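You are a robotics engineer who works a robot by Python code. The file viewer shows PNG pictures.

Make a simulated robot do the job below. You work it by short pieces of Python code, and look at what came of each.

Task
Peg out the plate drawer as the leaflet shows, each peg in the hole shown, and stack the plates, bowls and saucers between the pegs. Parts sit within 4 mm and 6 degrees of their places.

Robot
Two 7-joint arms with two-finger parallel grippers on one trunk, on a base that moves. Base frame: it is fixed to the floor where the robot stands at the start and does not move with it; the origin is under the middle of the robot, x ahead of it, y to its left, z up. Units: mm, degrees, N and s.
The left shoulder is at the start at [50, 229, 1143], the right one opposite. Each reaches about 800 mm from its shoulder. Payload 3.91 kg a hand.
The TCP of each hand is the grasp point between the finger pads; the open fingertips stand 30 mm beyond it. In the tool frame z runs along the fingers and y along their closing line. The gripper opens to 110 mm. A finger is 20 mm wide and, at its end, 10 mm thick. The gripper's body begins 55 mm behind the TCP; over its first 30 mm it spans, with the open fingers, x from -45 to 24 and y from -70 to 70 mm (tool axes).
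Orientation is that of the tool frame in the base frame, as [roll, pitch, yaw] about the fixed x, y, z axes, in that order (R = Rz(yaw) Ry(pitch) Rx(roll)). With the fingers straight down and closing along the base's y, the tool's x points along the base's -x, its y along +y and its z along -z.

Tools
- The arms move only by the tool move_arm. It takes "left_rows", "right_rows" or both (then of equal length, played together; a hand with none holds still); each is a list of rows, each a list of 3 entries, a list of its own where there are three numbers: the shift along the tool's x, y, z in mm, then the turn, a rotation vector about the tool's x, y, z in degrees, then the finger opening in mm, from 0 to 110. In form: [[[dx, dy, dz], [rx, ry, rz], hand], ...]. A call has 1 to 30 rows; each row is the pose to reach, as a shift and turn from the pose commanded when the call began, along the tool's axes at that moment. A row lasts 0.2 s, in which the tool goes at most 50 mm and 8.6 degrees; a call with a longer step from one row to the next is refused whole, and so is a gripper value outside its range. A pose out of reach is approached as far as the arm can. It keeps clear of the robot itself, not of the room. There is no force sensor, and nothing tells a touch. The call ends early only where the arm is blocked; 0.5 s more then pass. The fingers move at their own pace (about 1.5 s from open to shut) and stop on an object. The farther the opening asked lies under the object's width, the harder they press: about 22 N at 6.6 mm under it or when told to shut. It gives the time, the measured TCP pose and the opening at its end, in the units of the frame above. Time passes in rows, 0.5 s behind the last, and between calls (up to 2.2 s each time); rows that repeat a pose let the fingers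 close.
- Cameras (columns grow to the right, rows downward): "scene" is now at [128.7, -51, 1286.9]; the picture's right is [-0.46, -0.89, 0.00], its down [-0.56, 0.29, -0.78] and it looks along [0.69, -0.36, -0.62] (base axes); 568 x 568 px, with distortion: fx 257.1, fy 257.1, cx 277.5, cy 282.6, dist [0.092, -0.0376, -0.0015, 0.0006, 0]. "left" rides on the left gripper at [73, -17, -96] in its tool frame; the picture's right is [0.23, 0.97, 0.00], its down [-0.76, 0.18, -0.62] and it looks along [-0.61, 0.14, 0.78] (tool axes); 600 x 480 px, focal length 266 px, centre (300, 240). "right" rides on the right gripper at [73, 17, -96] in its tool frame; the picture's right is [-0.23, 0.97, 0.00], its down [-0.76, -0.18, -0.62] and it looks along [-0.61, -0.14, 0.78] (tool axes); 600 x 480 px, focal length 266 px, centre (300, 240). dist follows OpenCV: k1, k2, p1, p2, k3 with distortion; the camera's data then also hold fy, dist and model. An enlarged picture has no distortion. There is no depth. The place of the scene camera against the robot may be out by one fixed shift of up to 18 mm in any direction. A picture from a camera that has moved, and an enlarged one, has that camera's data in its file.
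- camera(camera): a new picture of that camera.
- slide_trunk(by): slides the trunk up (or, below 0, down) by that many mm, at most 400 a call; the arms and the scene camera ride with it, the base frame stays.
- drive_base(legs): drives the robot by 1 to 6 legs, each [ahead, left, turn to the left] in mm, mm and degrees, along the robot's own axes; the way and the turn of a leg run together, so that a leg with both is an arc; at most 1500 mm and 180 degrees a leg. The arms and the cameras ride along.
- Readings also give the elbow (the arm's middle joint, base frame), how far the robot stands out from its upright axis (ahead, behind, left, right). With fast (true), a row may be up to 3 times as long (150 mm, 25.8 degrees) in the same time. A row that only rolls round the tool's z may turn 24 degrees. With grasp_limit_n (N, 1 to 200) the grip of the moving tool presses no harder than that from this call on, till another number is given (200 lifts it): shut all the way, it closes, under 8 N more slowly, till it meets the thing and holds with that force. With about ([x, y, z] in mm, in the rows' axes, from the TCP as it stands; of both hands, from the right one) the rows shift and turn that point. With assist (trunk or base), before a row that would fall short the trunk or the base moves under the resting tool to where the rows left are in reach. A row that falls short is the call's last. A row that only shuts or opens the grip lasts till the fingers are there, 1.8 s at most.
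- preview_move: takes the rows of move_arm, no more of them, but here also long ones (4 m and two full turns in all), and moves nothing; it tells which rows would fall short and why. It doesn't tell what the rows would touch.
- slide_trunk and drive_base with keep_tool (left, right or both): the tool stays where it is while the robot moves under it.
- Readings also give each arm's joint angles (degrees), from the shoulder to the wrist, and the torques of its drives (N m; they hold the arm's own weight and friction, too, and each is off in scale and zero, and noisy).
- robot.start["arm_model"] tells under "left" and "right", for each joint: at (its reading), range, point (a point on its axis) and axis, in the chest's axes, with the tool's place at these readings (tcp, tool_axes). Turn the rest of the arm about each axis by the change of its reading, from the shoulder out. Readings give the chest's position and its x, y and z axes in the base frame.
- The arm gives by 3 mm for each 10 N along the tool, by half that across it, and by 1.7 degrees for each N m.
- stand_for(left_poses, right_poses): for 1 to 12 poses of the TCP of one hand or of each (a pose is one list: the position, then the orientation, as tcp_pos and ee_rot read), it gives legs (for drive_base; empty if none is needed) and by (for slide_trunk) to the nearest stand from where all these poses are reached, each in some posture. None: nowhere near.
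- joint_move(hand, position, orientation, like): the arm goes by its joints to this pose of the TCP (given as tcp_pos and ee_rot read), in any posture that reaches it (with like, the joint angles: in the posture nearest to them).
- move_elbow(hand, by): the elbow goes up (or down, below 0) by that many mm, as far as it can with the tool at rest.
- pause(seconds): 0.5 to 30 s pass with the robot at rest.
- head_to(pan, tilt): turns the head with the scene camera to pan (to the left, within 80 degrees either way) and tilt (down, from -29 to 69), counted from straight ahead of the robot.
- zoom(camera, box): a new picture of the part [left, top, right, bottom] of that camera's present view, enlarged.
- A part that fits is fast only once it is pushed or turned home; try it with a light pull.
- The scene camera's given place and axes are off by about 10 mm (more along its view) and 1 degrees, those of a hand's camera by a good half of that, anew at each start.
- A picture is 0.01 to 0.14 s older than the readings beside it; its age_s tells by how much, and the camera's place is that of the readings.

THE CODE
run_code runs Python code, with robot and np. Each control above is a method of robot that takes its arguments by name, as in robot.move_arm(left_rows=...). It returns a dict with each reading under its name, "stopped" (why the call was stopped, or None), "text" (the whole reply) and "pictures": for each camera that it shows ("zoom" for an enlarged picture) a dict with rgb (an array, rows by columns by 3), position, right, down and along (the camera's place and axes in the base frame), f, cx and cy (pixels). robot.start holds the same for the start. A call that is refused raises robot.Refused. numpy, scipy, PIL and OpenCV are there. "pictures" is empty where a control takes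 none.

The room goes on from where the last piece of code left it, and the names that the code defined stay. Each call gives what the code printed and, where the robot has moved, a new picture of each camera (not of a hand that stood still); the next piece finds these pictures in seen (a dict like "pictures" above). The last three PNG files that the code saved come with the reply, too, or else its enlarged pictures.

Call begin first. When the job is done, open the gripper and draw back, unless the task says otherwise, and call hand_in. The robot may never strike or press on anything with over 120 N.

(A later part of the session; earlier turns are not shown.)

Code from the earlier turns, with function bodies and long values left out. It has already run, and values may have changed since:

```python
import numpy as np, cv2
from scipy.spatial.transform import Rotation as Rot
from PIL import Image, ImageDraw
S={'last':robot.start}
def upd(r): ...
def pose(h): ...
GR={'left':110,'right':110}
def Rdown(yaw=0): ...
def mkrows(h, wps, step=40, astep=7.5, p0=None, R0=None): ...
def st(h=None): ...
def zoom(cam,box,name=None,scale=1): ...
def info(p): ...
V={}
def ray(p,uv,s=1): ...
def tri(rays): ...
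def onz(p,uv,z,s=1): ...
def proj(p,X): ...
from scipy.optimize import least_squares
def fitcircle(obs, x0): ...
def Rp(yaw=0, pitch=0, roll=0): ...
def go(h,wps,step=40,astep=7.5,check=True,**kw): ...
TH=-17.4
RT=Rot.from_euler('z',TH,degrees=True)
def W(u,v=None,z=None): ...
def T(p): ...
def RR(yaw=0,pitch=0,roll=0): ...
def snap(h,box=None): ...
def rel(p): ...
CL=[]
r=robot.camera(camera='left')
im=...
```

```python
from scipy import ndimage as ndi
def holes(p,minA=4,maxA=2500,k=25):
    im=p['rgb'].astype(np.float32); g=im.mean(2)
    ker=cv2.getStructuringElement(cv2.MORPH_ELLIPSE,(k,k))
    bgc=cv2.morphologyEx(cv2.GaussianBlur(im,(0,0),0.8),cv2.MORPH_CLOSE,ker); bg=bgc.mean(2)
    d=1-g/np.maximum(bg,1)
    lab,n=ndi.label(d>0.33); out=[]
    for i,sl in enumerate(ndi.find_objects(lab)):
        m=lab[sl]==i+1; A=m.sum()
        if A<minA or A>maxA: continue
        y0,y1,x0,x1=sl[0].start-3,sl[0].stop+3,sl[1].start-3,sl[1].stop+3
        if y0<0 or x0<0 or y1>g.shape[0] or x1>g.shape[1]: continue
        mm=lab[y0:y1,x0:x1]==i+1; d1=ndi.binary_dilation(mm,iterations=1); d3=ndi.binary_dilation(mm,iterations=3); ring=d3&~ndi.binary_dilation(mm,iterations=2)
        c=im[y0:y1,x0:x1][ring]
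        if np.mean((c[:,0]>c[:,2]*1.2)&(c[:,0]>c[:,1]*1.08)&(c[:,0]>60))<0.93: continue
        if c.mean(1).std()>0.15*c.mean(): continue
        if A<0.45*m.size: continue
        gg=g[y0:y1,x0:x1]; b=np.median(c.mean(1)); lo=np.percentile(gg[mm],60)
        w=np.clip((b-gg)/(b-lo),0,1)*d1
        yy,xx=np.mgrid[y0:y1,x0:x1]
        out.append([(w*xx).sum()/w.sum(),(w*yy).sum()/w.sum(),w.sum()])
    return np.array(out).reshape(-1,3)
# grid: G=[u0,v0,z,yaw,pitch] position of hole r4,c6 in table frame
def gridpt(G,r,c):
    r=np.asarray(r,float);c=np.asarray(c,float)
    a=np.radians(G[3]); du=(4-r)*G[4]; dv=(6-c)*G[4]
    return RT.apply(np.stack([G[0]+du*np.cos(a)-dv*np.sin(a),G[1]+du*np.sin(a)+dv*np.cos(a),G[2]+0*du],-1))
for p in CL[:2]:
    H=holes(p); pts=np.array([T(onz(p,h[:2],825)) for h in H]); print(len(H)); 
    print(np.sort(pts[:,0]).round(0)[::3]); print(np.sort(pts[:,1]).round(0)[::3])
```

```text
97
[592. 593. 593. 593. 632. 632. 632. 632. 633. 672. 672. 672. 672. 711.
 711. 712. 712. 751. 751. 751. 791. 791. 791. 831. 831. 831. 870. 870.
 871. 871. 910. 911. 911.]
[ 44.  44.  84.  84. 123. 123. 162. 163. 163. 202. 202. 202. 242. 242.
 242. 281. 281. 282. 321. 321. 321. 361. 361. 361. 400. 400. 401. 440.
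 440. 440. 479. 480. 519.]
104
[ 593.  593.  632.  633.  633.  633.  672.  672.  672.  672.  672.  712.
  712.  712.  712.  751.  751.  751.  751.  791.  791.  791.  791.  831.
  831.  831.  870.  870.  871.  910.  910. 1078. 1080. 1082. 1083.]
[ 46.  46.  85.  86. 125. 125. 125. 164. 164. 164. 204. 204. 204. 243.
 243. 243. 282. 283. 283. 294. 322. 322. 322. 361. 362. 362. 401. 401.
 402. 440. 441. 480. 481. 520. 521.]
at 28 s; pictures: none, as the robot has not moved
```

```python
G0=np.array([751.5,282,823,0,40.])
def assign(p,G,H=None,tol=11):
    if H is None: H=holes(p)
    out=[]
    for h in H:
        X=T(onz(p,h[:2],G[2])); a=np.radians(G[3]); d=X[:2]-G[:2]
        du=d[0]*np.cos(a)+d[1]*np.sin(a); dv=-d[0]*np.sin(a)+d[1]*np.cos(a)
        r=4-du/G[4]; c=6-dv/G[4]
        if -0.5<r<8.5 and -0.5<c<12.5 and np.hypot(r-round(r),c-round(c))*G[4]<tol: out.append([round(r),round(c),h[0],h[1]])
    return np.array(out).reshape(-1,4)
def camR(p): 
    return Rot.from_matrix(np.stack([p['right'],p['down'],p['along']],1))
def withpose(p,pos,R):
    q=dict(p); M=R.as_matrix(); q['position']=np.array(pos);q['right']=M[:,0];q['down']=M[:,1];q['along']=M[:,2]; return q
def corr(p,c):
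    R=camR(p); return withpose(p,p['position']+R.apply(c[:3]),R*Rot.from_rotvec(c[3:6],degrees=True))
def pnp(p,A,G):
    X=gridpt(G,A[:,0],A[:,1])
    f=lambda c:(proj(corr(p,c),X)-A[:,2:]).ravel()
    r=least_squares(f,np.zeros(6),loss='soft_l1',f_scale=0.3); return r.x,np.sqrt(np.mean(r.fun**2))
NOM={}
def nom(h,ps):
    NOM[h]=(np.mean([p['R'].inv().apply(p['position']-p['tcp']) for p in ps],0),Rot.concatenate([p['R'].inv()*camR(p) for p in ps]).mean())
def fromtcp(p):
    t,R=NOM[p['hand']]; return withpose(p,p['tcp']+p['R'].apply(t),p['R']*R)
nom('left',CL)
def bundle(ps,G0,fixG=False):
    As=[assign(p,G0) for p in ps]
    def f(x):
        G=G0 if fixG else np.r_[x[6:10],40.]
        return np.concatenate([(proj(corr(p,x[:6]),gridpt(G,A[:,0],A[:,1]))-A[:,2:]).ravel() for p,A in zip(ps,As)])
    r=least_squares(f,np.r_[np.zeros(6),G0[:4]],loss='soft_l1',f_scale=0.5)
    return r.x,np.sqrt(np.mean(r.fun**2)),As
np.set_printoptions(precision=2,suppress=True)
for name,ps in [('given',CL),('tcp',[fromtcp(p) for p in CL])]:
    x,e,As=bundle(ps,G0); print(name,x,e)
    for p,A in zip(ps,As): print('   ',len(A),*pnp(corr(p,x[:6]),A,np.r_[x[6:10],40]))
```

```text
given [ -3.6   -1.16   0.14   0.25   0.67  -0.86 750.94 281.66 818.91   1.13] 0.31024395766256235
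    97 [-0.62 -0.35  0.59 -0.03  0.06  0.  ] 0.09640480294282759
    92 [-0.89 -0.56 -0.14 -0.01  0.06  0.11] 0.09650843968865795
    92 [-1.98 -0.69  0.89 -0.04  0.19  0.14] 0.09761912264589377
    88 [ 0.48 -0.11  0.32 -0.01  0.01 -0.04] 0.12337009630544664
    85 [-1.76  1.19 -0.56  0.08  0.21  0.22] 0.08524653616776674
tcp [ -0.78   1.03   2.12   0.21   0.44  -0.42 753.61 284.77 819.52   0.61] 0.3507608473351243
    97 [ 1.18  0.42  0.5   0.04 -0.17 -0.02] 0.09640480830595091
    92 [-0.08  0.4   0.09  0.14 -0.14  0.1 ] 0.09650843807991749
    92 [-0.91  0.28  0.15  0.05  0.18 -0.02] 0.09761912289245733
    88 [ 0.13  0.67 -0.48  0.06 -0.02 -0.01] 0.12337009521449549
    85 [ 0.85 -0.09  0.33  0.01 -0.04 -0.08] 0.08524653236637952
at 28 s; pictures: none, as the robot has not moved
```

```python
def base():
    b=S['last']['robot x, y, heading']; return T([b[0],b[1],0])[:2],b[2]-TH
def stT(h='right'):
    p,R=pose(h); e=(RR().inv()*R).as_rotvec(degrees=True); r=S['last']
    print(h,'T',T(p),'zax',T(R.apply([0,0,1])),'yax',T(R.apply([0,1,0])),'w',r[h+'_grip_width'],'q',r[h+'_joint angles'],'base',base(),'chest z',r['chest position'][2],r['stopped'])
go('left',[(W(500,330,1200),RR(20,0),None)]); stT('left')
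TR=[]
for (u,v,z,yaw,pi,ro) in [(600,-380,1130,0,0,0),(600,-200,1130,0,0,0),(680,-300,1100,0,0,0)]:
    go('right',[(W(u,v,z),RR(yaw,pi,ro),None)])
    upd(robot.pause(seconds=0.5))
    p=snap('right'); TR.append(p); stT()
for i,p in enumerate(TR): Image.fromarray(p['rgb'][:340]).resize((1200,680),Image.LANCZOS).save('abc'[i]+'.png')
```

```text
left T [ 502.06  330.77 1198.6 ] zax [ 0.   -0.01 -1.  ] yax [-0.34  0.94 -0.01] w 110.2 q [100.3, 98.1, -73.7, 132.2, -72.4, 109.9, -122.3] base (array([238.55, -50.26]), -0.7000000000000028) chest z 1278.7 None
right T [ 598.91 -379.89 1131.5 ] zax [-0. -0. -1.] yax [ 0.  1. -0.] w 109.9 q [56.7, 70.7, -42.7, 121.8, -91.0, 108.7, -134.0] base (array([238.55, -50.26]), -0.7000000000000028) chest z 1276.5 None
right T [ 599.5  -200.19 1130.4 ] zax [ 0.  0. -1.] yax [0. 1. 0.] w 109.9 q [83.7, 44.1, -74.6, 123.0, -87.8, 101.5, -101.9] base (array([238.55, -50.26]), -0.7000000000000028) chest z 1278.3 None
right T [ 680.64 -299.26 1097.5 ] zax [-0.  0. -1.] yax [-0.  1.  0.] w 109.9 q [79.7, 53.2, -75.4, 106.6, -94.0, 97.8, -128.5] base (array([238.55, -50.26]), -0.7000000000000028) chest z 1278.3 None
at 35 s; pictures: scene, right, left, a.png, b.png, c.png
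```

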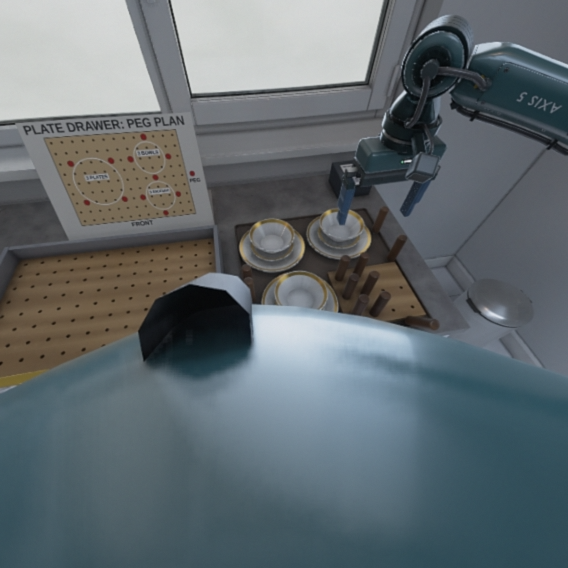

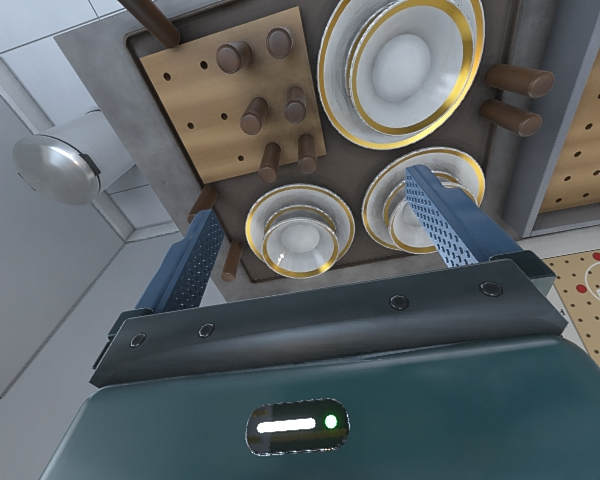

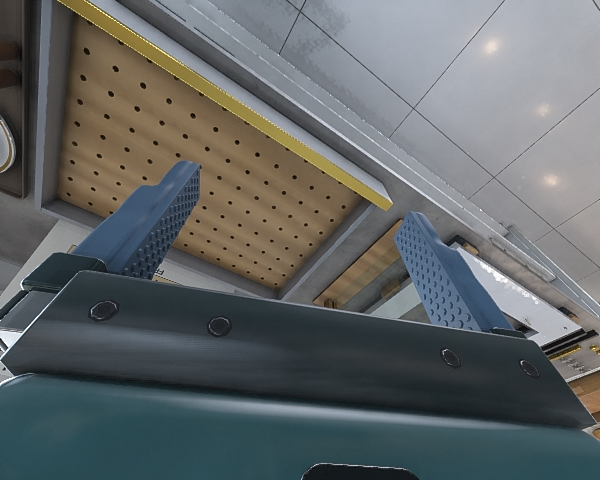

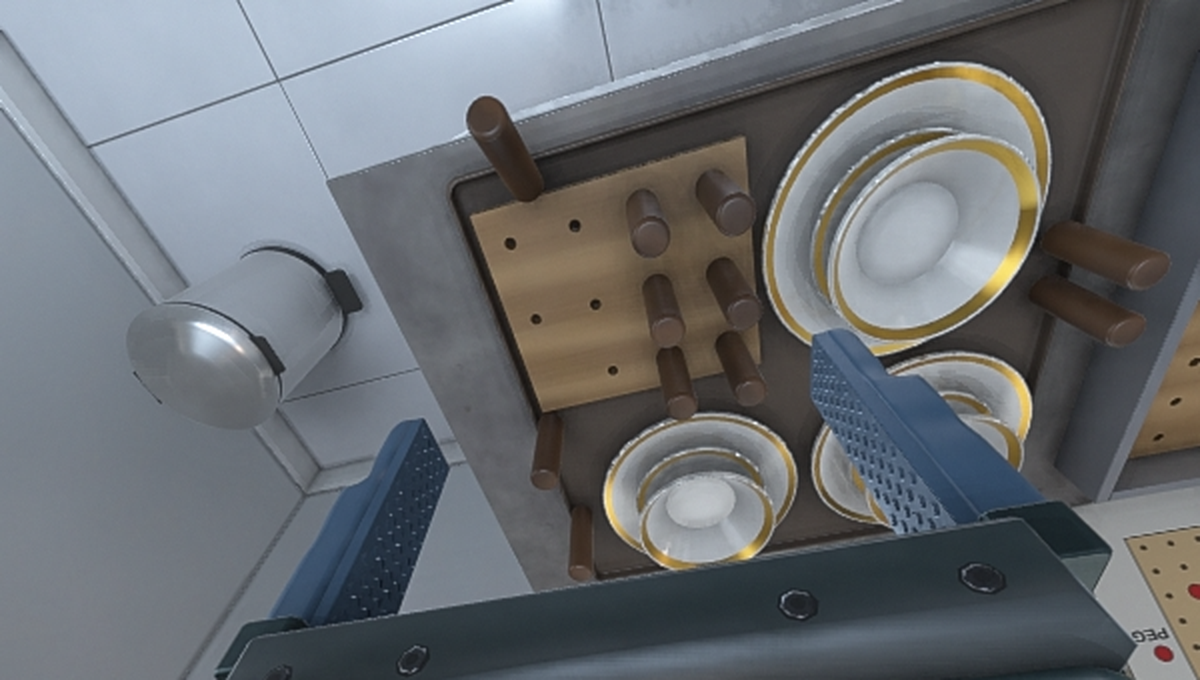

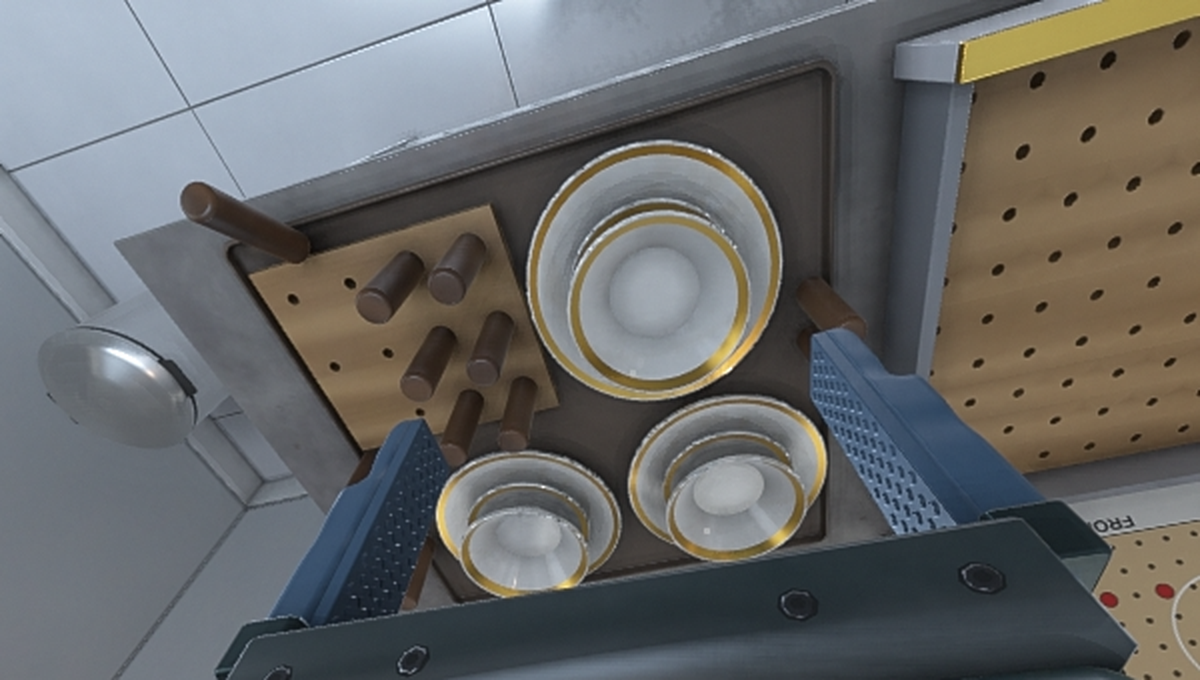

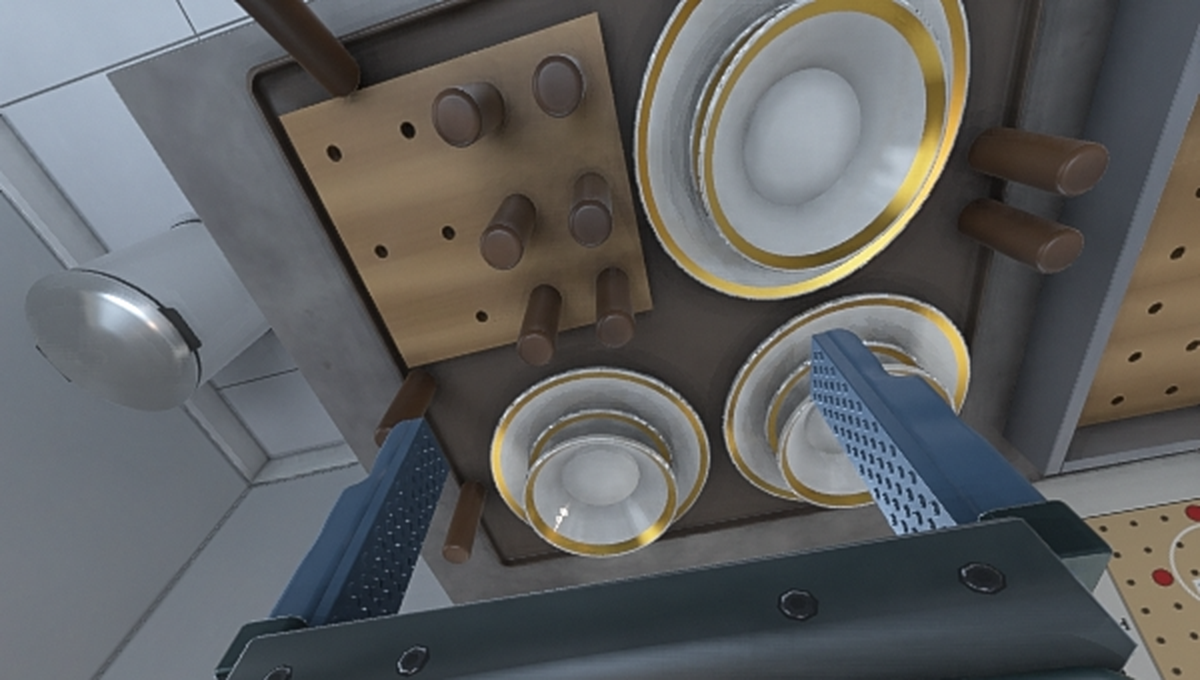

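```python
X,e=tri([ray(V['d0'],(201,83),2),ray(V['d1'],(139,51),2)]); print('glass top',T(X),e)
X,e=tri([ray(V['d0'],(256,354),2),ray(V['d1'],(205,318),2)]); print('glass low',T(X),e)
go('right',[(W(600,-280,1130),RR(0,0),None)])
go('left',[(W(420,330,1230),RR(20,0),None)]); stT('left')
def drive(u,v,hd=0):
    b,h=base(); d=Rot.from_euler('z',-h,degrees=True).apply([u-b[0],v-b[1],0])
    legs=[[float(d[0]),float(d[1]),0]]
    if abs(hd-h)>2: legs.append([0,0,float(hd-h)])
    r=upd(robot.drive_base(legs=legs)); 
    if r['stopped']: print('STOPPED',r['stopped'])
    print('base',base()); return r
drive(280,400); stT()
```

```text
glass top [ 954.4   668.59 1052.33] [0.2, 0.2]
glass low [902.1  630.72 858.85] [0.1, 0.1]
left T [ 418.51  329.85 1230.5 ] zax [ 0.    0.01 -1.  ] yax [-0.34  0.94  0.01] w 110.2 q [97.6, 111.6, -58.3, 141.3, -60.0, 115.6, -123.7] base (array([238.55, -50.26]), -0.7000000000000028) chest z 1285.8 None
STOPPED stopped in leg 1: the robot was blocked (the scanner: something stands in the base's way); the commanded pose is now the measured one
base (array([257.75, 147.95]), -0.40000000000000213)
right T [ 618.48  -86.19 1133.3 ] zax [-0.  0. -1.] yax [-0.  1.  0.] w 109.9 q [81.1, 59.0, -71.9, 124.7, -87.7, 101.2, -115.6] base (array([257.75, 147.95]), -0.40000000000000213) chest z 1284.1 stopped in leg 1: the robot was blocked (the scanner: something stands in the base's way); the commanded pose is now the measured one
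at 44 s; pictures: scene, right, left
```

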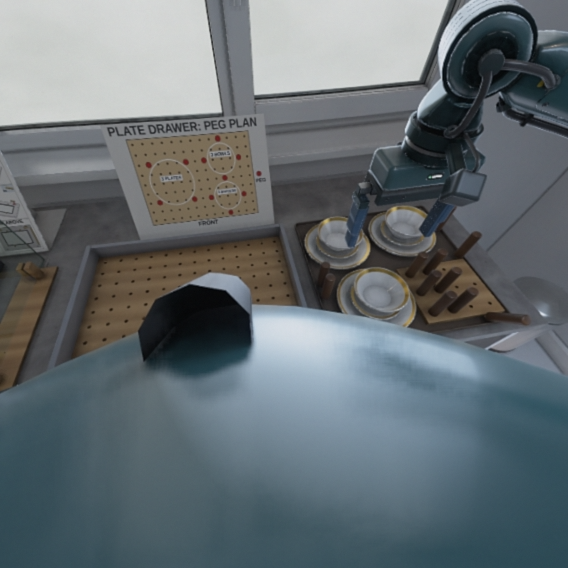

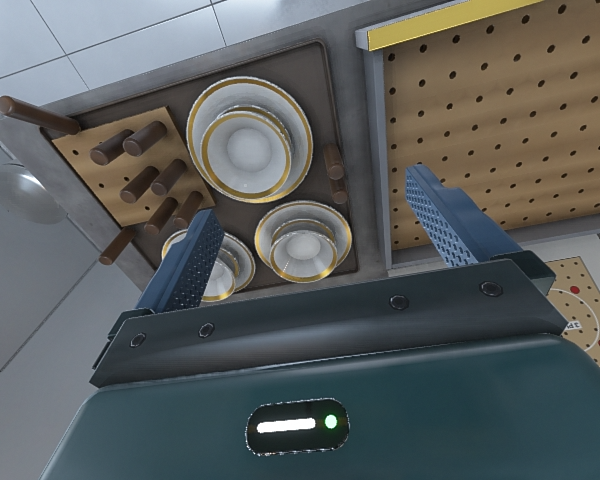

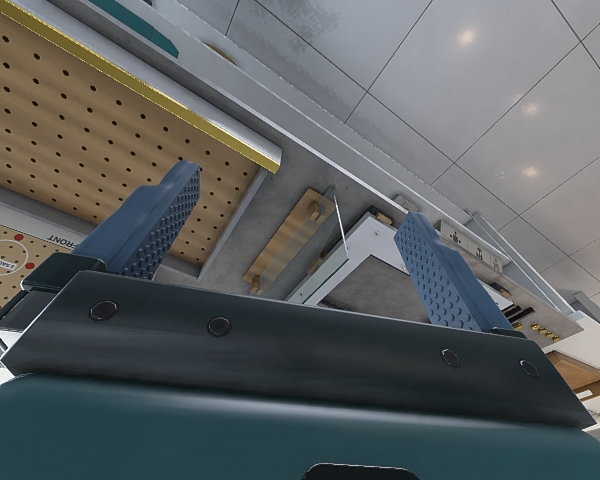

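```python
CR=[snap('right')]
drive(238,148); drive(238,420); stT()
for (u,v,z,yaw,pi,ro) in [(640,250,1130,0,0,0),(700,250,1030,0,0,0),(640,180,1020,-30,20,0),(660,330,1040,35,15,0),(720,220,1000,0,-10,15),(640,300,1010,10,25,-15),(760,250,980,60,0,0),(740,250,1000,-30,0,0),(700,270,960,0,25,0)]:
    try:
        go('right',[(W(u,v,z),RR(yaw,pi,ro),None)])
    except RuntimeError: continue
    upd(robot.pause(seconds=0.5))
    p=snap('right'); CR.append(p); print(T(p['tcp']),rel(p))
nom('right',CR+TR)
G1=np.array([752,283,819.5,0.6,40.])
for name,ps in [('given',CR),('tcp',[fromtcp(p) for p in CR])]:
    x,e,As=bundle(ps,G1); print(name,x,e)
    for p,A in zip(ps,As): print('   ',len(A),*pnp(corr(p,x[:6]),A,np.r_[x[6:10],40]))
```

```text
base (array([237.78, 147.14]), -0.6000000000000014)
base (array([238.26, 415.46]), -0.8000000000000007)
right T [ 601.5   187.35 1133.2 ] zax [-0. -0. -1.] yax [-0.  1.  0.] w 109.9 q [81.1, 58.9, -71.9, 124.7, -87.7, 101.2, -115.5] base (array([238.26, 415.46]), -0.8000000000000007) chest z 1285.0 None
[ 642.33  246.67 1130.1 ] (array([ 72.93,  15.53, -95.85]), [-0.6074, -0.1441, 0.7812], [-0.2294, 0.9734, 0.0012])
[ 699.25  251.3  1030.2 ] (array([ 73.39,  16.19, -92.76]), [-0.6081, -0.1409, 0.7813], [-0.227, 0.974, -0.0011])
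[ 638.03  180.46 1020.2 ] (array([ 71.64,  16.72, -95.05]), [-0.6055, -0.1487, 0.7818], [-0.2313, 0.9728, 0.0059])
[ 662.1   327.38 1038.4 ] (array([ 74.05,  17.54, -96.38]), [-0.6072, -0.1421, 0.7818], [-0.2268, 0.9739, 0.0008])
[ 720.81  221.28 1002.1 ] (array([ 73.07,  16.03, -94.58]), [-0.6084, -0.1416, 0.7808], [-0.2293, 0.9734, -0.0022])
[ 638.1   299.94 1008.5 ] (array([ 72.28,  15.97, -95.67]), [-0.6067, -0.1405, 0.7825], [-0.2269, 0.9739, -0.0011])
PREVIEW right hand would fall short: row 7, 8 (row 7: joint 7 at its end (1 is at the shoulder); short by 16.0 mm and 6.0 degrees; another posture of the arm reaches the last pose; with assist the robot looks for a place from which the rows are in reach)
[739.61 251.59 999.9 ] (array([ 72.45,  15.96, -95.35]), [-0.6077, -0.1416, 0.7815], [-0.2267, 0.974, 0.0002])
[701.31 269.14 960.  ] (array([ 73.23,  16.62, -94.97]), [-0.6071, -0.1426, 0.7818], [-0.2276, 0.9738, 0.0008])
given [ -5.64   3.   -12.07   0.02   0.4    0.15 753.28 280.23 820.22   0.9 ] 0.4604763648289118
    35 [ 1.81 -0.7  -0.2  -0.11 -0.22 -0.05] 0.09385464588370353
    100 [ 1.77 -0.33  0.14  0.02 -0.04 -0.13] 0.08949099064997854
    82 [ 1.42  1.38 -1.32  0.03 -0.18 -0.11] 0.1182394674922066
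    62 [ 0.83 -0.76  0.97 -0.13  0.07 -0.08] 0.11410666605356536
    86 [ 0.7   0.23  0.59  0.01 -0.13  0.05] 0.08717210264994857
    64 [ 1.05 -0.64  0.27 -0.03 -0.11 -0.18] 0.11414177340799257
    85 [ 0.54 -0.31 -0.26 -0.01 -0.1  -0.08] 0.0769208972651475
    67 [ 0.62 -0.59  0.69 -0.01 -0.12 -0.11] 0.1039152019437609
    67 [ 0.25 -0.05  0.06 -0.02 -0.09 -0.04] 0.10112216495588983
tcp [ -2.78   2.25 -11.7   -0.19   0.17   0.2  754.85 281.29 820.3    0.72] 0.42717212588184755
    38 [ 1.16  1.86  0.26  0.07 -0.16 -0.01] 0.09625573701340226
    101 [ 0.36  1.52 -0.39  0.17 -0.01 -0.  ] 0.08961379441408411
    84 [ 0.39  0.89  0.21  0.18  0.03 -0.01] 0.11924688167200792
    62 [ 1.21  0.39  1.05  0.07 -0.22 -0.07] 0.11410664858345457
    86 [-0.05  1.63 -0.28  0.21 -0.02  0.05] 0.08717210284221866
    64 [-0.4   0.68  0.15  0.15  0.1   0.08] 0.11414176027743063
    85 [-0.7   1.41  0.75  0.2   0.08 -0.04] 0.07692089613398317
    70 [ 0.04  0.85  0.26  0.19  0.01 -0.08] 0.12666591028642266
    67 [-0.27  0.43  0.4   0.17 -0.02 -0.04] 0.1011221690806378
at 66 s; pictures: scene, right, left
```

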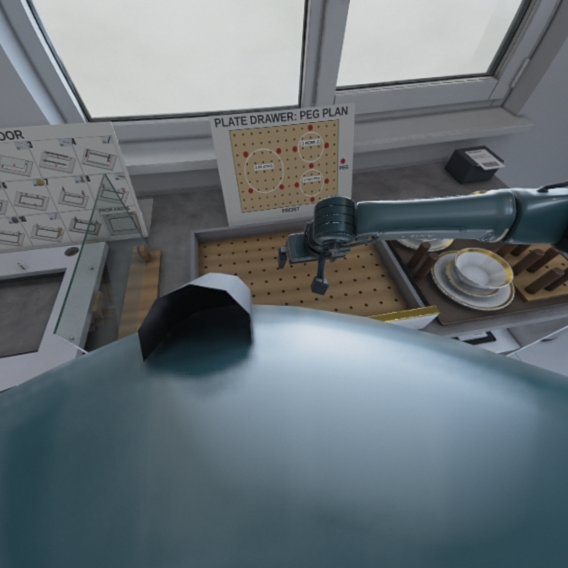

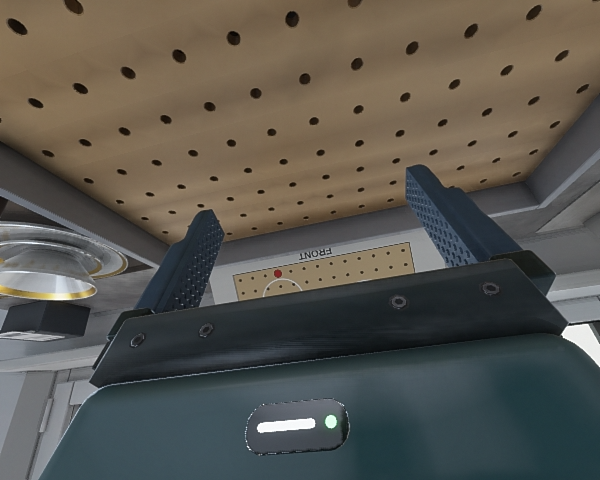

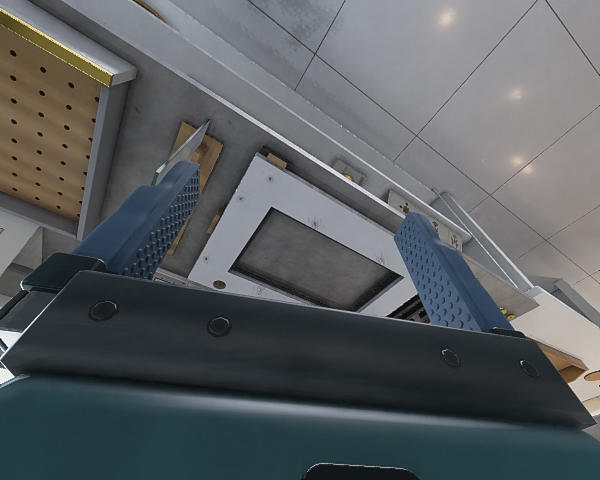

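```python
def avgpose(p):
    q=fromtcp(p); return withpose(p,(p['position']+q['position'])/2,Rot.concatenate([camR(p),camR(q)]).mean())
def pnp2(p,A,G):
    X=gridpt(G,A[:,0],A[:,1])
    f=lambda c:(proj(corr(p,c),X)-A[:,2:]).ravel()
    r=least_squares(f,np.zeros(6))
    for it in range(2):
        e=np.linalg.norm(f(r.x).reshape(-1,2),axis=1); ok=e<max(0.3,3*np.median(e))
        g=lambda c:(proj(corr(p,c),X[ok])-A[ok,2:]).ravel()
        r=least_squares(g,r.x)
    return corr(p,r.x),np.sqrt(np.mean(r.fun**2)),ok.sum()
def handeye(ps,conv):
    meas=[]
    for p in ps:
        c0=np.array([-4,2.5,-12,0,0.3,0.2]) if p['hand']=='right' else np.array([-2,0,1,0.2,0.5,-0.6])
        q=corr(p,c0); meas.append(pnp2(q,assign(q,G1),G1)[0])
    c=W(G1[:3])
    def f(x):
        out=[]
        Rg=Rot.from_rotvec([x[16],x[17],x[15]],degrees=True)
        for p,m in zip(ps,meas):
            q=corr(conv(p),x[:6] if p['hand']=='right' else x[6:12])
            pm=Rg.apply(m['position']-c)+c+W(x[12:15]); Rm=Rg*camR(m)
            out+=list((q['position']-pm)/0.7)+list((Rm.inv()*camR(q)).as_rotvec(degrees=True)/0.12)
        return np.r_[out,x[16:18]/0.05]
    r=least_squares(f,np.zeros(18)); cov=np.linalg.inv(r.jac.T@r.jac)
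    print('R',r.x[:6],'L',r.x[6:12],'G',G1[:4]+r.x[12:16],r.x[16:]); print(' sd',np.sqrt(np.diag(cov)),'rms',r.fun[:-2].reshape(-1,6).std(0))
    return r.x
for conv in (lambda p:p,fromtcp,avgpose): x=handeye(CR+CL,conv)
HE={'right':x[:6],'left':x[6:12]}; G=np.r_[G1[:4]+x[12:16],40.]
def cam(p): return corr(avgpose(p),HE[p['hand']])
def toolcam(h,p=None):
    t,R=NOM[h]; q=dict(p) if p is not None else {'f':265.9,'cx':300.,'cy':240.}
    return corr(withpose(q,t,R),HE[h])
tc=toolcam('right'); print(tc['position'])
im=Image.fromarray(CR[1]['rgb']).resize((1800,1440),Image.LANCZOS); d=ImageDraw.Draw(im)
for sy in (-1,1):
    pts=[[10,55*sy,-20],[10,55*sy,30],[-10,55*sy,30],[-10,55*sy,-20],[-10,55*sy,30],[10,55*sy,30],[10,65*sy,30]]
    uv=(proj(tc,np.array(pts,float))+0.5)*3-0.5; d.line([tuple(a) for a in uv],fill='red')
im.crop((400,400,1600,1000)).save('a.png')
```

```text
R [ -4.51   2.32 -12.21  -0.02   0.25   0.14] L [-5.34  0.31  0.63  0.24  0.57 -0.55] G [752.89 280.38 820.1    0.82] [ 0.02 -0.02]
 sd [0.59 0.75 0.65 0.06 0.08 0.07 0.7  0.74 0.68 0.07 0.08 0.08 0.58 0.66
 0.78 0.08 0.04 0.04] rms [0.53 0.88 1.08 0.38 0.55 0.43]
R [ -2.22   1.68 -11.94  -0.06   0.15   0.24] L [-3.36  0.6   1.68  0.23  0.47 -0.46] G [753.61 282.17 819.63   0.68] [ 0.02 -0.04]
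 sd [0.59 0.75 0.65 0.06 0.08 0.07 0.7  0.74 0.68 0.07 0.08 0.08 0.58 0.66
 0.78 0.08 0.04 0.04] rms [0.68 0.7  0.6  0.35 0.9  0.42]
R [ -3.37   2.   -12.08  -0.04   0.2    0.19] L [-4.35  0.46  1.16  0.23  0.52 -0.5 ] G [753.25 281.27 819.87   0.75] [ 0.02 -0.03]
 sd [0.59 0.75 0.65 0.06 0.08 0.07 0.7  0.74 0.68 0.07 0.08 0.08 0.58 0.66
 0.78 0.08 0.04 0.04] rms [0.45 0.71 0.66 0.33 0.51 0.3 ]
[  79.1    14.08 -105.79]
at 66 s; pictures: a.png
```

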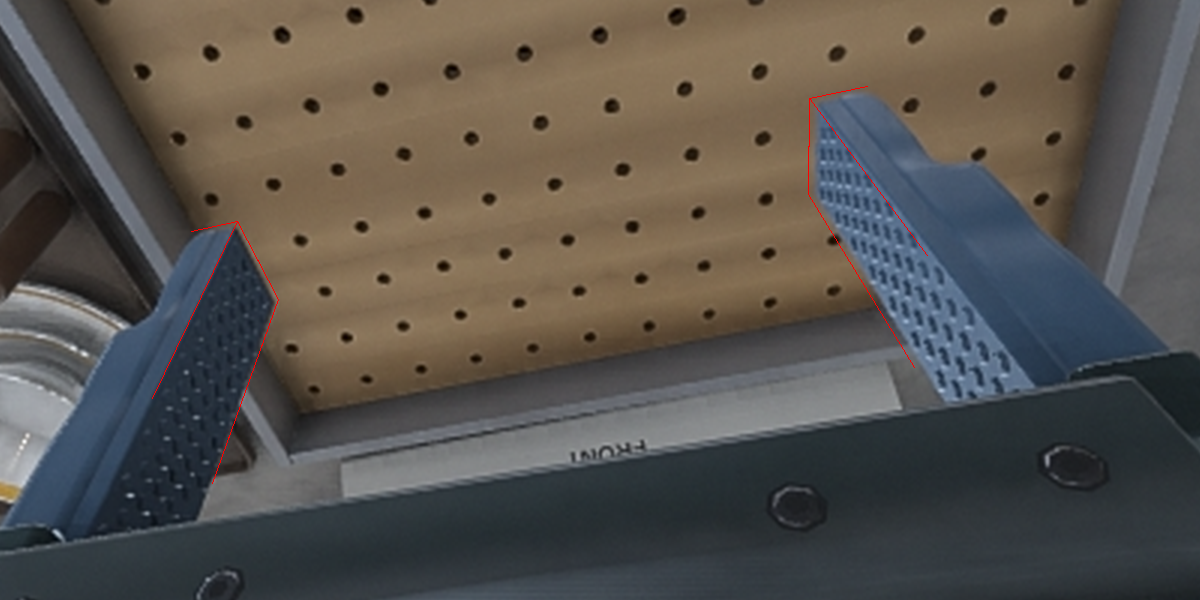

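```python
C=[cam(p) for p in TR]
obs={'pE':[(737,211),(447,286),(556,86)],'pF':[(651,235),(373,305),(456,116)],'pC':[(742,309),(483,370),(590,222)],'pD':[(666,328),(416,385),(500,247)],'pA':[(749,388),(513,440),(615,329)],'pB':[(681,402),(452,455),(535,347)],
'L1':[(1148,269),None,(1083,168)],'L2':[(1125,328),None,(1059,250)],'R2':[(544,476),None,None],'R1':[(581,570),None,(456,552)],'lean':[(486,116),(196,201),None],
'h1':[(510,243),(293,299),(334,153)],'h2':[(574,226),(349,283),(407,130)],'h3':[(535,319),(334,366),(380,251)],'h4':[(595,304),(388,353),(448,232)],'h5':[(613,370),(421,412),(482,316)],
'tabFR':[(328,180),(115,242),(107,73)],'drFR':[None,None,None]}
PT={}
for k,uvs in obs.items():
    rs=[ray(c,uv,2) for c,uv in zip(C,uvs) if uv]
    if len(rs)>1: X,e=tri(rs); PT[k]=T(X); print(k,T(X),e)
    elif rs: PT[k]=T(onz(C[0],uvs[0],902,2)); print(k,PT[k])
```

```text
pE [ 607.69 -304.93  898.18] [1.3, 0.6, 1.5]
pF [ 608.21 -355.2   898.67] [0.4, 0.1, 0.4]
pC [ 668.34 -304.71  895.17] [1.0, 0.8, 0.2]
pD [ 669.04 -355.48  895.36] [0.6, 0.1, 0.7]
pA [ 729.24 -303.89  895.03] [1.7, 1.1, 0.6]
pB [ 728.2  -353.49  898.4 ] [2.3, 2.0, 0.6]
L1 [700.84 -54.54 893.94] [0.0, 0.0]
L2 [742.99 -51.5  890.32] [0.4, 0.4]
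R2 [ 765.45 -469.62  902.  ]
R1 [ 884.61 -470.26  898.12] [0.3, 0.3]
lean [ 530.38 -431.59  886.9 ] [0.0, 0.0]
h1 [ 610.93 -456.28  814.52] [0.1, 0.1, 0.1]
h2 [ 610.1  -406.36  815.29] [0.3, 0.4, 0.1]
h3 [ 670.9  -455.83  814.81] [0.3, 0.3, 0.2]
h4 [ 670.3  -405.04  814.99] [0.1, 0.3, 0.4]
h5 [ 730.9  -403.71  814.16] [0.1, 0.3, 0.4]
tabFR [ 543.08 -574.93  797.06] [0.3, 0.2, 0.4]
at 66 s; pictures: none, as the robot has not moved
```

```python
go('right',[(W(620,250,1080),RR(0,10),None)])
drive(240,140); stT()
def zoomat(h,X,half=60):
    p=snap(h); c=cam(p) if h!='scene' else p
    u,v=proj(c,X)[0]; H,Wd=p['rgb'].shape[:2]
    hw=half*Wd/H
    u=np.clip(u,hw,Wd-hw); v=np.clip(v,half,H-half)
    return snap(h,[u-hw,v-half,u+hw,v+half])
go('right',[(W(640,-20,990),RR(-20,25),None)]); upd(robot.pause(seconds=0.5)); stT()
z=zoomat('right',W(700,-54,850),80); info(z); V['L1a']=z
Image.fromarray(z['rgb']).resize((1200,960),Image.LANCZOS).save('a.png')
```

```text
base (array([239.78, 135.08]), -0.5)
right T [ 620.13  -31.6  1076.8 ] zax [ 0.17 -0.   -0.98] yax [-0.  1. -0.] w 109.9 q [78.9, 49.0, -82.1, 127.0, -105.8, 91.7, -103.9] base (array([239.78, 135.08]), -0.5) chest z 1284.1 None
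right T [640.35 -18.87 991.9 ] zax [ 0.39 -0.14 -0.91] yax [ 0.34  0.94 -0.  ] w 109.9 q [68.4, 41.2, -92.1, 124.2, -136.9, 91.9, -75.9] base (array([239.77, 134.77]), -0.5) chest z 1285.4 None
{'position': [531.5, -133.4, 1048.0], 'right': [0.756, 0.6472, 0.0979], 'down': [0.2289, -0.4014, 0.8868], 'along': [0.6133, -0.6479, -0.4516], 'f': 797.7, 'cx': 327.0, 'cy': 546.0, 'age_s': 0.041, 'hand': 'right', 'tcp': [605.4, -209.5, 991.9], 'R': Rotation.from_matrix(array([[-0.72,  0.61,  0.33],
                            [ 0.55,  0.79, -0.26],
                            [-0.42, -0.  , -0.91]]))}
at 72 s; pictures: scene, right, left, a.png
```

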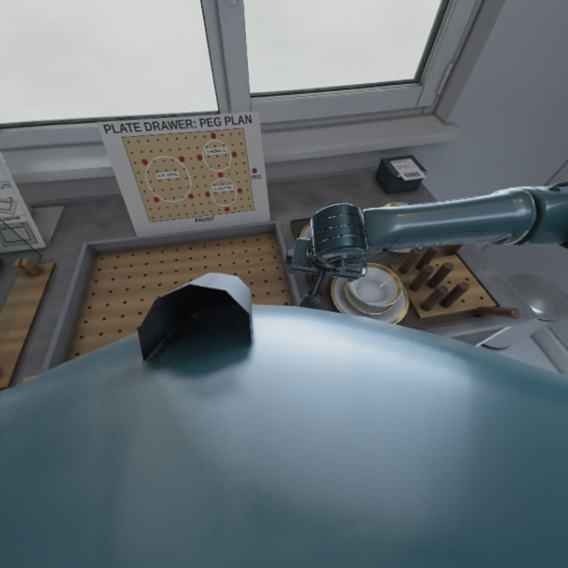

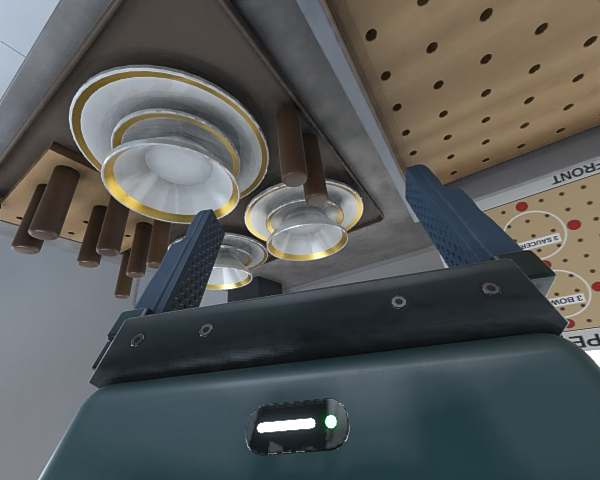

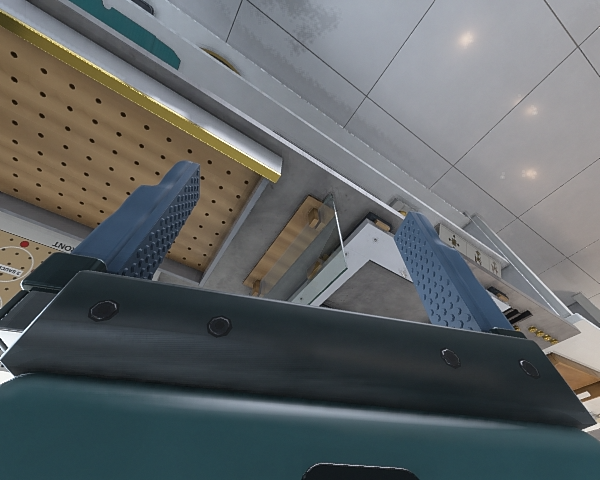

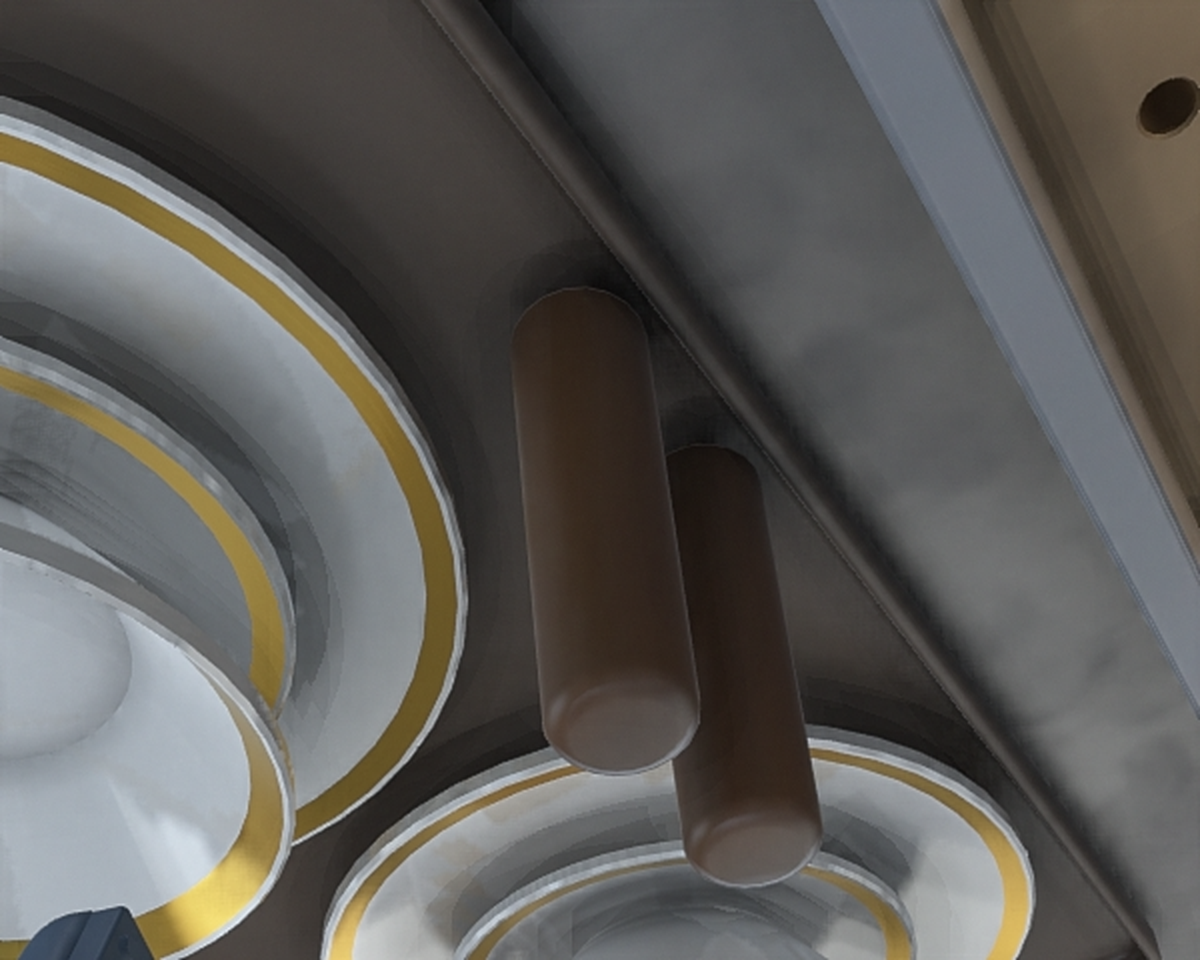

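```python
from scipy.spatial import ConvexHull
ANG=np.linspace(0,2*np.pi,72,endpoint=False)
def pegpts(top,ax,r=12,L=80,fil=3):
    ax=np.array(ax,float); ax/=np.linalg.norm(ax)   # ax points from bottom to top
    e1=np.cross(ax,[0.3,0.9,0.1]); e1/=np.linalg.norm(e1); e2=np.cross(ax,e1)
    circ=np.cos(ANG)[:,None]*e1+np.sin(ANG)[:,None]*e2
    prof=[(r-fil+fil*np.sin(t),-fil+fil*np.cos(t)) for t in np.linspace(0,np.pi/2,4)]+[(r,-L+0.5),(r-0.5,-L)]
    return np.concatenate([top+ax*h+circ*rr for rr,h in prof])
def hull(c,P):
    uv=proj(c,P); h=ConvexHull(uv); return uv[h.vertices],h.equations
def samp(poly,n):
    q=np.vstack([poly,poly[:1]]); s=np.r_[0,np.cumsum(np.linalg.norm(np.diff(q,axis=0),axis=1))]
    t=np.linspace(0,s[-1],n,endpoint=False); f=lambda t:np.stack([np.interp(t%s[-1],s,q[:,0]),np.interp(t%s[-1],s,q[:,1])],1)
    tg=f(t+1)-f(t-1); tg/=np.linalg.norm(tg,axis=1)[:,None]
    return f(t),np.stack([tg[:,1],-tg[:,0]],1)
def feat(p):
    if 'feat' not in p:
        im=cv2.GaussianBlur(p['rgb'].astype(np.float32),(0,0),0.9); l=np.log(im+12)
        p['feat']=np.dstack([l.mean(2),2.5*(l[...,0]-l[...,2])])
    return p['feat']
def edges(F,pts,nr,rng,thr=0.02):
    ts=np.arange(-rng-1,rng+1.01,0.5); tg=np.stack([-nr[:,1],nr[:,0]],1); prof=0
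    for o in (-1.5,0,1.5):
        xy=(pts+o*tg)[:,None,:]+ts[None,:,None]*nr[:,None,:]
        prof=prof+cv2.remap(F,xy[...,0].astype(np.float32),xy[...,1].astype(np.float32),cv2.INTER_LINEAR,borderMode=cv2.BORDER_REPLICATE)/3
    if prof.ndim==2: prof=prof[...,None]
    g=np.linalg.norm(prof[:,2:]-prof[:,:-2],axis=2); tt=ts[1:-1]
    i=np.argmax(g*np.exp(-0.5*(tt/(rng*0.9))**2),1); ok=(i>0)&(i<len(tt)-1); i=np.clip(i,1,len(tt)-2); k=np.arange(len(i))
    a,b,c=g[k,i-1],g[k,i],g[k,i+1]; off=np.clip(0.5*(a-c)/np.minimum(a-2*b+c,-1e-6),-1,1)*0.5
    e=pts+nr*(tt[i]+off)[:,None]
    ok&=(b>thr)&(pts[:,0]>3)&(pts[:,1]>3)&(pts[:,0]<F.shape[1]-4)&(pts[:,1]<F.shape[0]-4)
    return e,ok
def fithull(cs,model,x0,sig,rngs=(4,2.5,1.5,0.8),masks=None,dist=None):
    # cs: calibrated pictures; model(x)->3D points; sig: prior sigmas; rngs in mm
    x=np.array(x0,float); x0=x.copy(); sig=np.array(sig,float)
    for rg in rngs:
        E=[];SC=[]
        for j,c in enumerate(cs):
            P=model(x); sc=c['f']/np.mean((P-c['position'])@c['along']); poly,_=hull(c,P); pts,nr=samp(poly,160)
            e,ok=edges(feat(c),pts,nr,max(2,rg*sc))
            if masks is not None and masks[j] is not None: ok&=masks[j](pts)
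            E.append(e[ok]); SC.append(sc)
        def f(x):
            P=model(x); out=[]
            for c,e,sc in zip(cs,E,SC):
                eq=hull(c,P)[1]; out.append((e@eq[:,:2].T+eq[:,2]).max(1)/sc)
            return np.r_[np.concatenate(out),(x-x0)/sig*0.3]
        r=least_squares(f,x,loss='cauchy',f_scale=max(0.2,rg*0.25),diff_step=None,x_scale=1.0); x=r.x
    res=r.fun[:-len(x)]
    return x,np.mean(np.abs(res)<0.3),E
def show(cs,Ps,name='a.png',E=None,scale=1.5):
    ims=[]
    for j,c in enumerate(cs):
        a=np.clip((c['rgb']/255.)**0.7*255,0,255).astype(np.uint8)
        im=Image.fromarray(a).resize((int(a.shape[1]*scale),int(a.shape[0]*scale)),Image.LANCZOS); d=ImageDraw.Draw(im)
        for P in Ps:
            poly=(hull(c,P)[0]+0.5)*scale-0.5; d.line([tuple(a) for a in np.vstack([poly,poly[:1]])],fill=(0,255,0))
        if E is not None:
            for e in (E[j]+0.5)*scale-0.5: d.ellipse([e[0]-1,e[1]-1,e[0]+1,e[1]+1],fill='red')
        ims.append(np.array(im))
    h=max(i.shape[0] for i in ims); ims=[np.pad(i,((0,h-i.shape[0]),(0,0),(0,0))) for i in ims]
    Image.fromarray(np.hstack(ims)).save(name)
go('right',[(W(690,-110,990),RR(40,20),None)]); upd(robot.pause(seconds=0.5)); stT()
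V['L1b']=zoomat('right',W(720,-54,850),80)
cs=[cam(V['L1a']),cam(V['L1b'])]
mod=lambda x:pegpts(W(x[:3]),W([x[3]/80,x[4]/80,1]),x[5],x[6])
xa,q,E=fithull(cs,mod,[700.8,-54.5,895,0,0,12,80],[10,10,5,5,5,2,5]); print(xa,q)
xb,q,E2=fithull(cs,mod,[743,-52,895,0,0,12,80],[10,10,5,5,5,2,5]); print(xb,q)
show(cs,[mod(xa),mod(xb)],E=E)
```

```text
right T [ 689.48 -112.46  991.5 ] zax [ 0.27  0.22 -0.94] yax [-0.64  0.76  0.  ] w 109.9 q [76.1, 62.9, -95.1, 111.6, -106.5, 56.3, -168.8] base (array([239.77, 134.77]), -0.5) chest z 1285.4 None
[701.42 -55.94 898.17   0.15  -0.04  12.04  84.17] 0.85
[741.61 -55.51 899.28   0.11   0.07  11.7   85.28] 0.8135593220338984
at 75 s; pictures: scene, right, a.png
```

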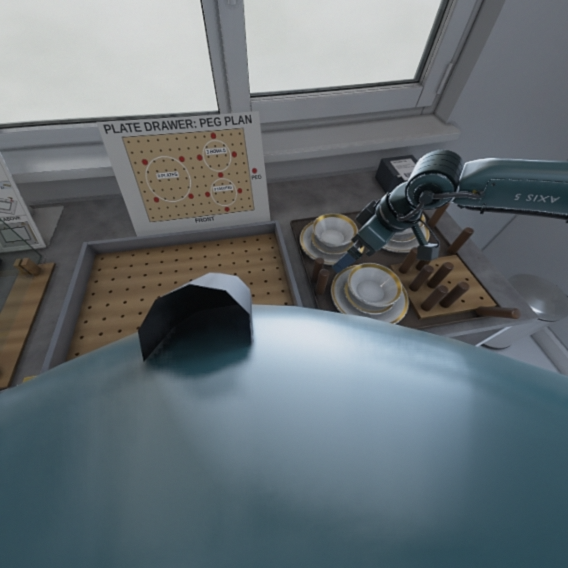

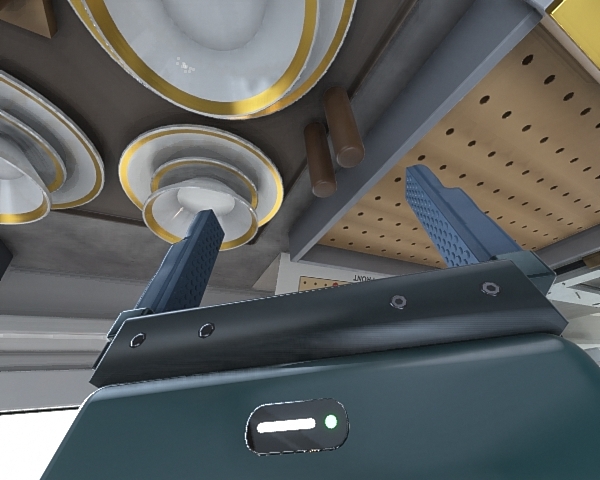

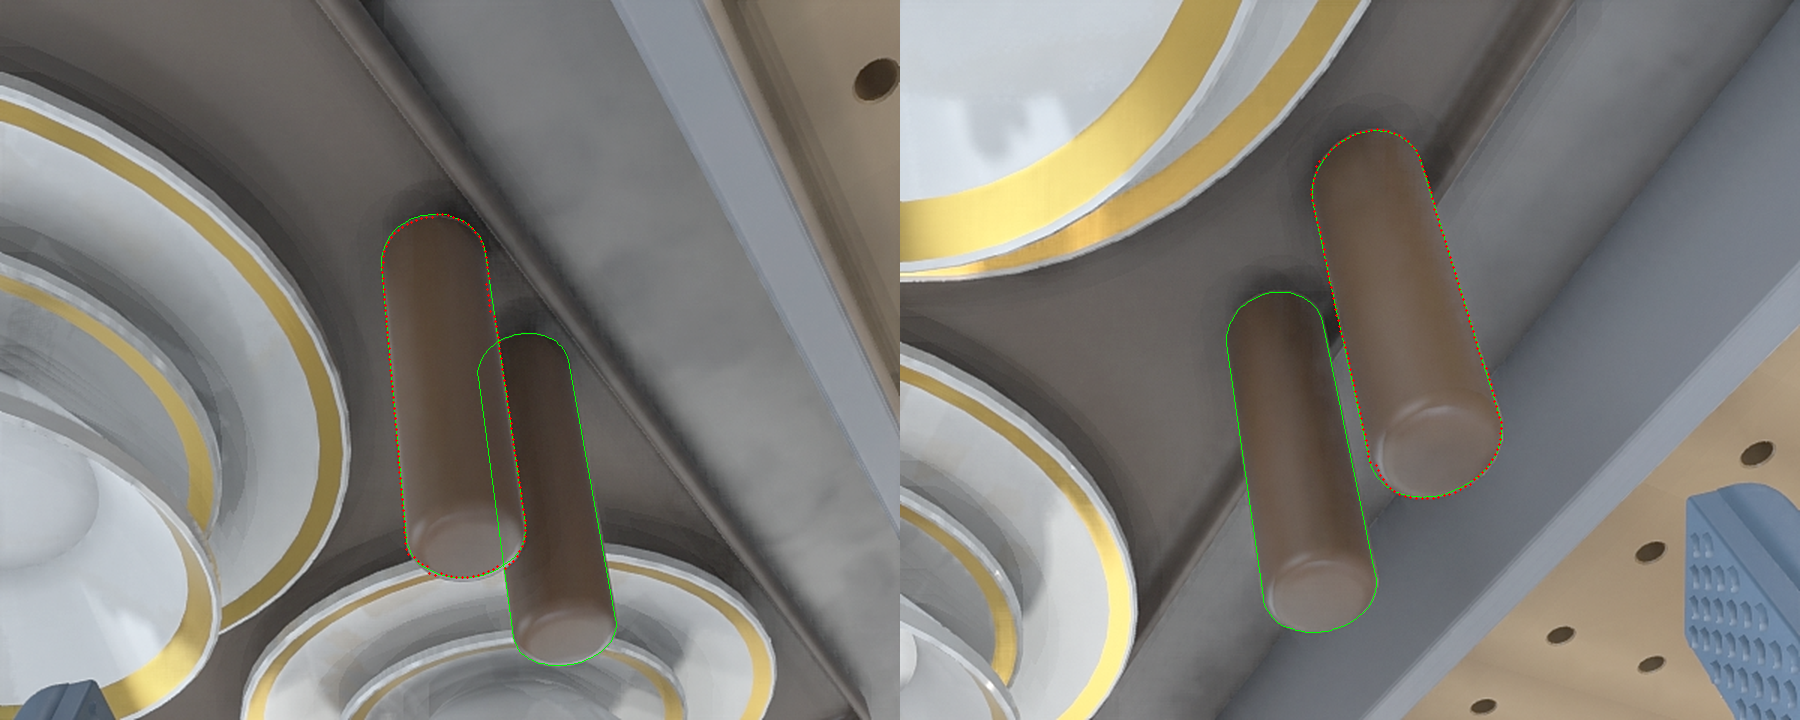

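```python
def mv(h,d,g=None,step=30,rot=None,hold=0,**kw):
    # relative move in table frame; rot: rotation vector (table frame, deg) about TCP (or kw about)
    p,R=pose(h); R1=R if rot is None else Rot.from_rotvec(W(rot),degrees=True)*R
    rows,gg=mkrows(h,[(p+W(d),R1,g)],step)
    rows+= [rows[-1]]*hold
    assert len(rows)<=30
    r=upd(robot.move_arm(**{h+'_rows':rows},**kw)); GR[h]=gg
    if r['stopped']: print('STOPPED',r['stopped'])
    return r
def grip(h,g,**kw):
    r=upd(robot.move_arm(**{h+'_rows':[[[0,0,0],[0,0,0],float(g)]]},**kw)); GR[h]=g
    if r['stopped']: print('STOPPED',r['stopped'])
    return r[h+'_grip_width']
def tcpavg(p):
    # best estimate of tool pose from a picture (mean of the two readings)
    c=avgpose(p); t,Rn=NOM[p['hand']]; R=camR(c)*Rn.inv(); return c['position']-R.apply(t),R
PL=85.;ZTOP=899.3
def grasp_tcp(top,R,ax=(0,0,1),depth=20):
    return W(top)-W(ax)*depth-R.apply([0,0,11])
def findpeg(top,name='a.png',half=75,sig=(6,6,0.5,0.3,0.3)):
    z=zoomat('right',W(np.array(top)-[0,0,35]),half); c=cam(z)
    mod=lambda x:pegpts(W(x[:3]),W([x[3]/PL,x[4]/PL,1]),12,PL)
    x,q,E=fithull([c],mod,list(top)+[0,0],sig); print('peg',x,'q',round(q,2))
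    if name: show([c],[mod(x)],name,E,scale=1.3)
    return x,z
def hover(top,yaw,pitch,up=60,g=46):
    R=RR(yaw,pitch); p=grasp_tcp(top,R)+[0,0,up]; p0=pose('right')[0]
    zs=max(p0[2],p[2],985)
    go('right',[([p0[0],p0[1],zs],None,g),([p[0],p[1],zs],R,g),(p,R,g)]); upd(robot.pause(seconds=0.5)); stT()
top=[609,-305,ZTOP]
hover(top,0,15)
x,z=findpeg(top)
```

```text
right T [ 604.88 -301.62  948.8 ] zax [ 0.26 -0.   -0.97] yax [ 0.  1. -0.] w 45.7 q [66.7, 88.0, -96.3, 112.4, -111.8, 50.2, -148.2] base (array([239.77, 134.77]), -0.5) chest z 1285.4 None
peg [ 608.96 -305.03  900.89   -0.1     0.1 ] q 0.99
at 78 s; pictures: scene, right, a.png
```

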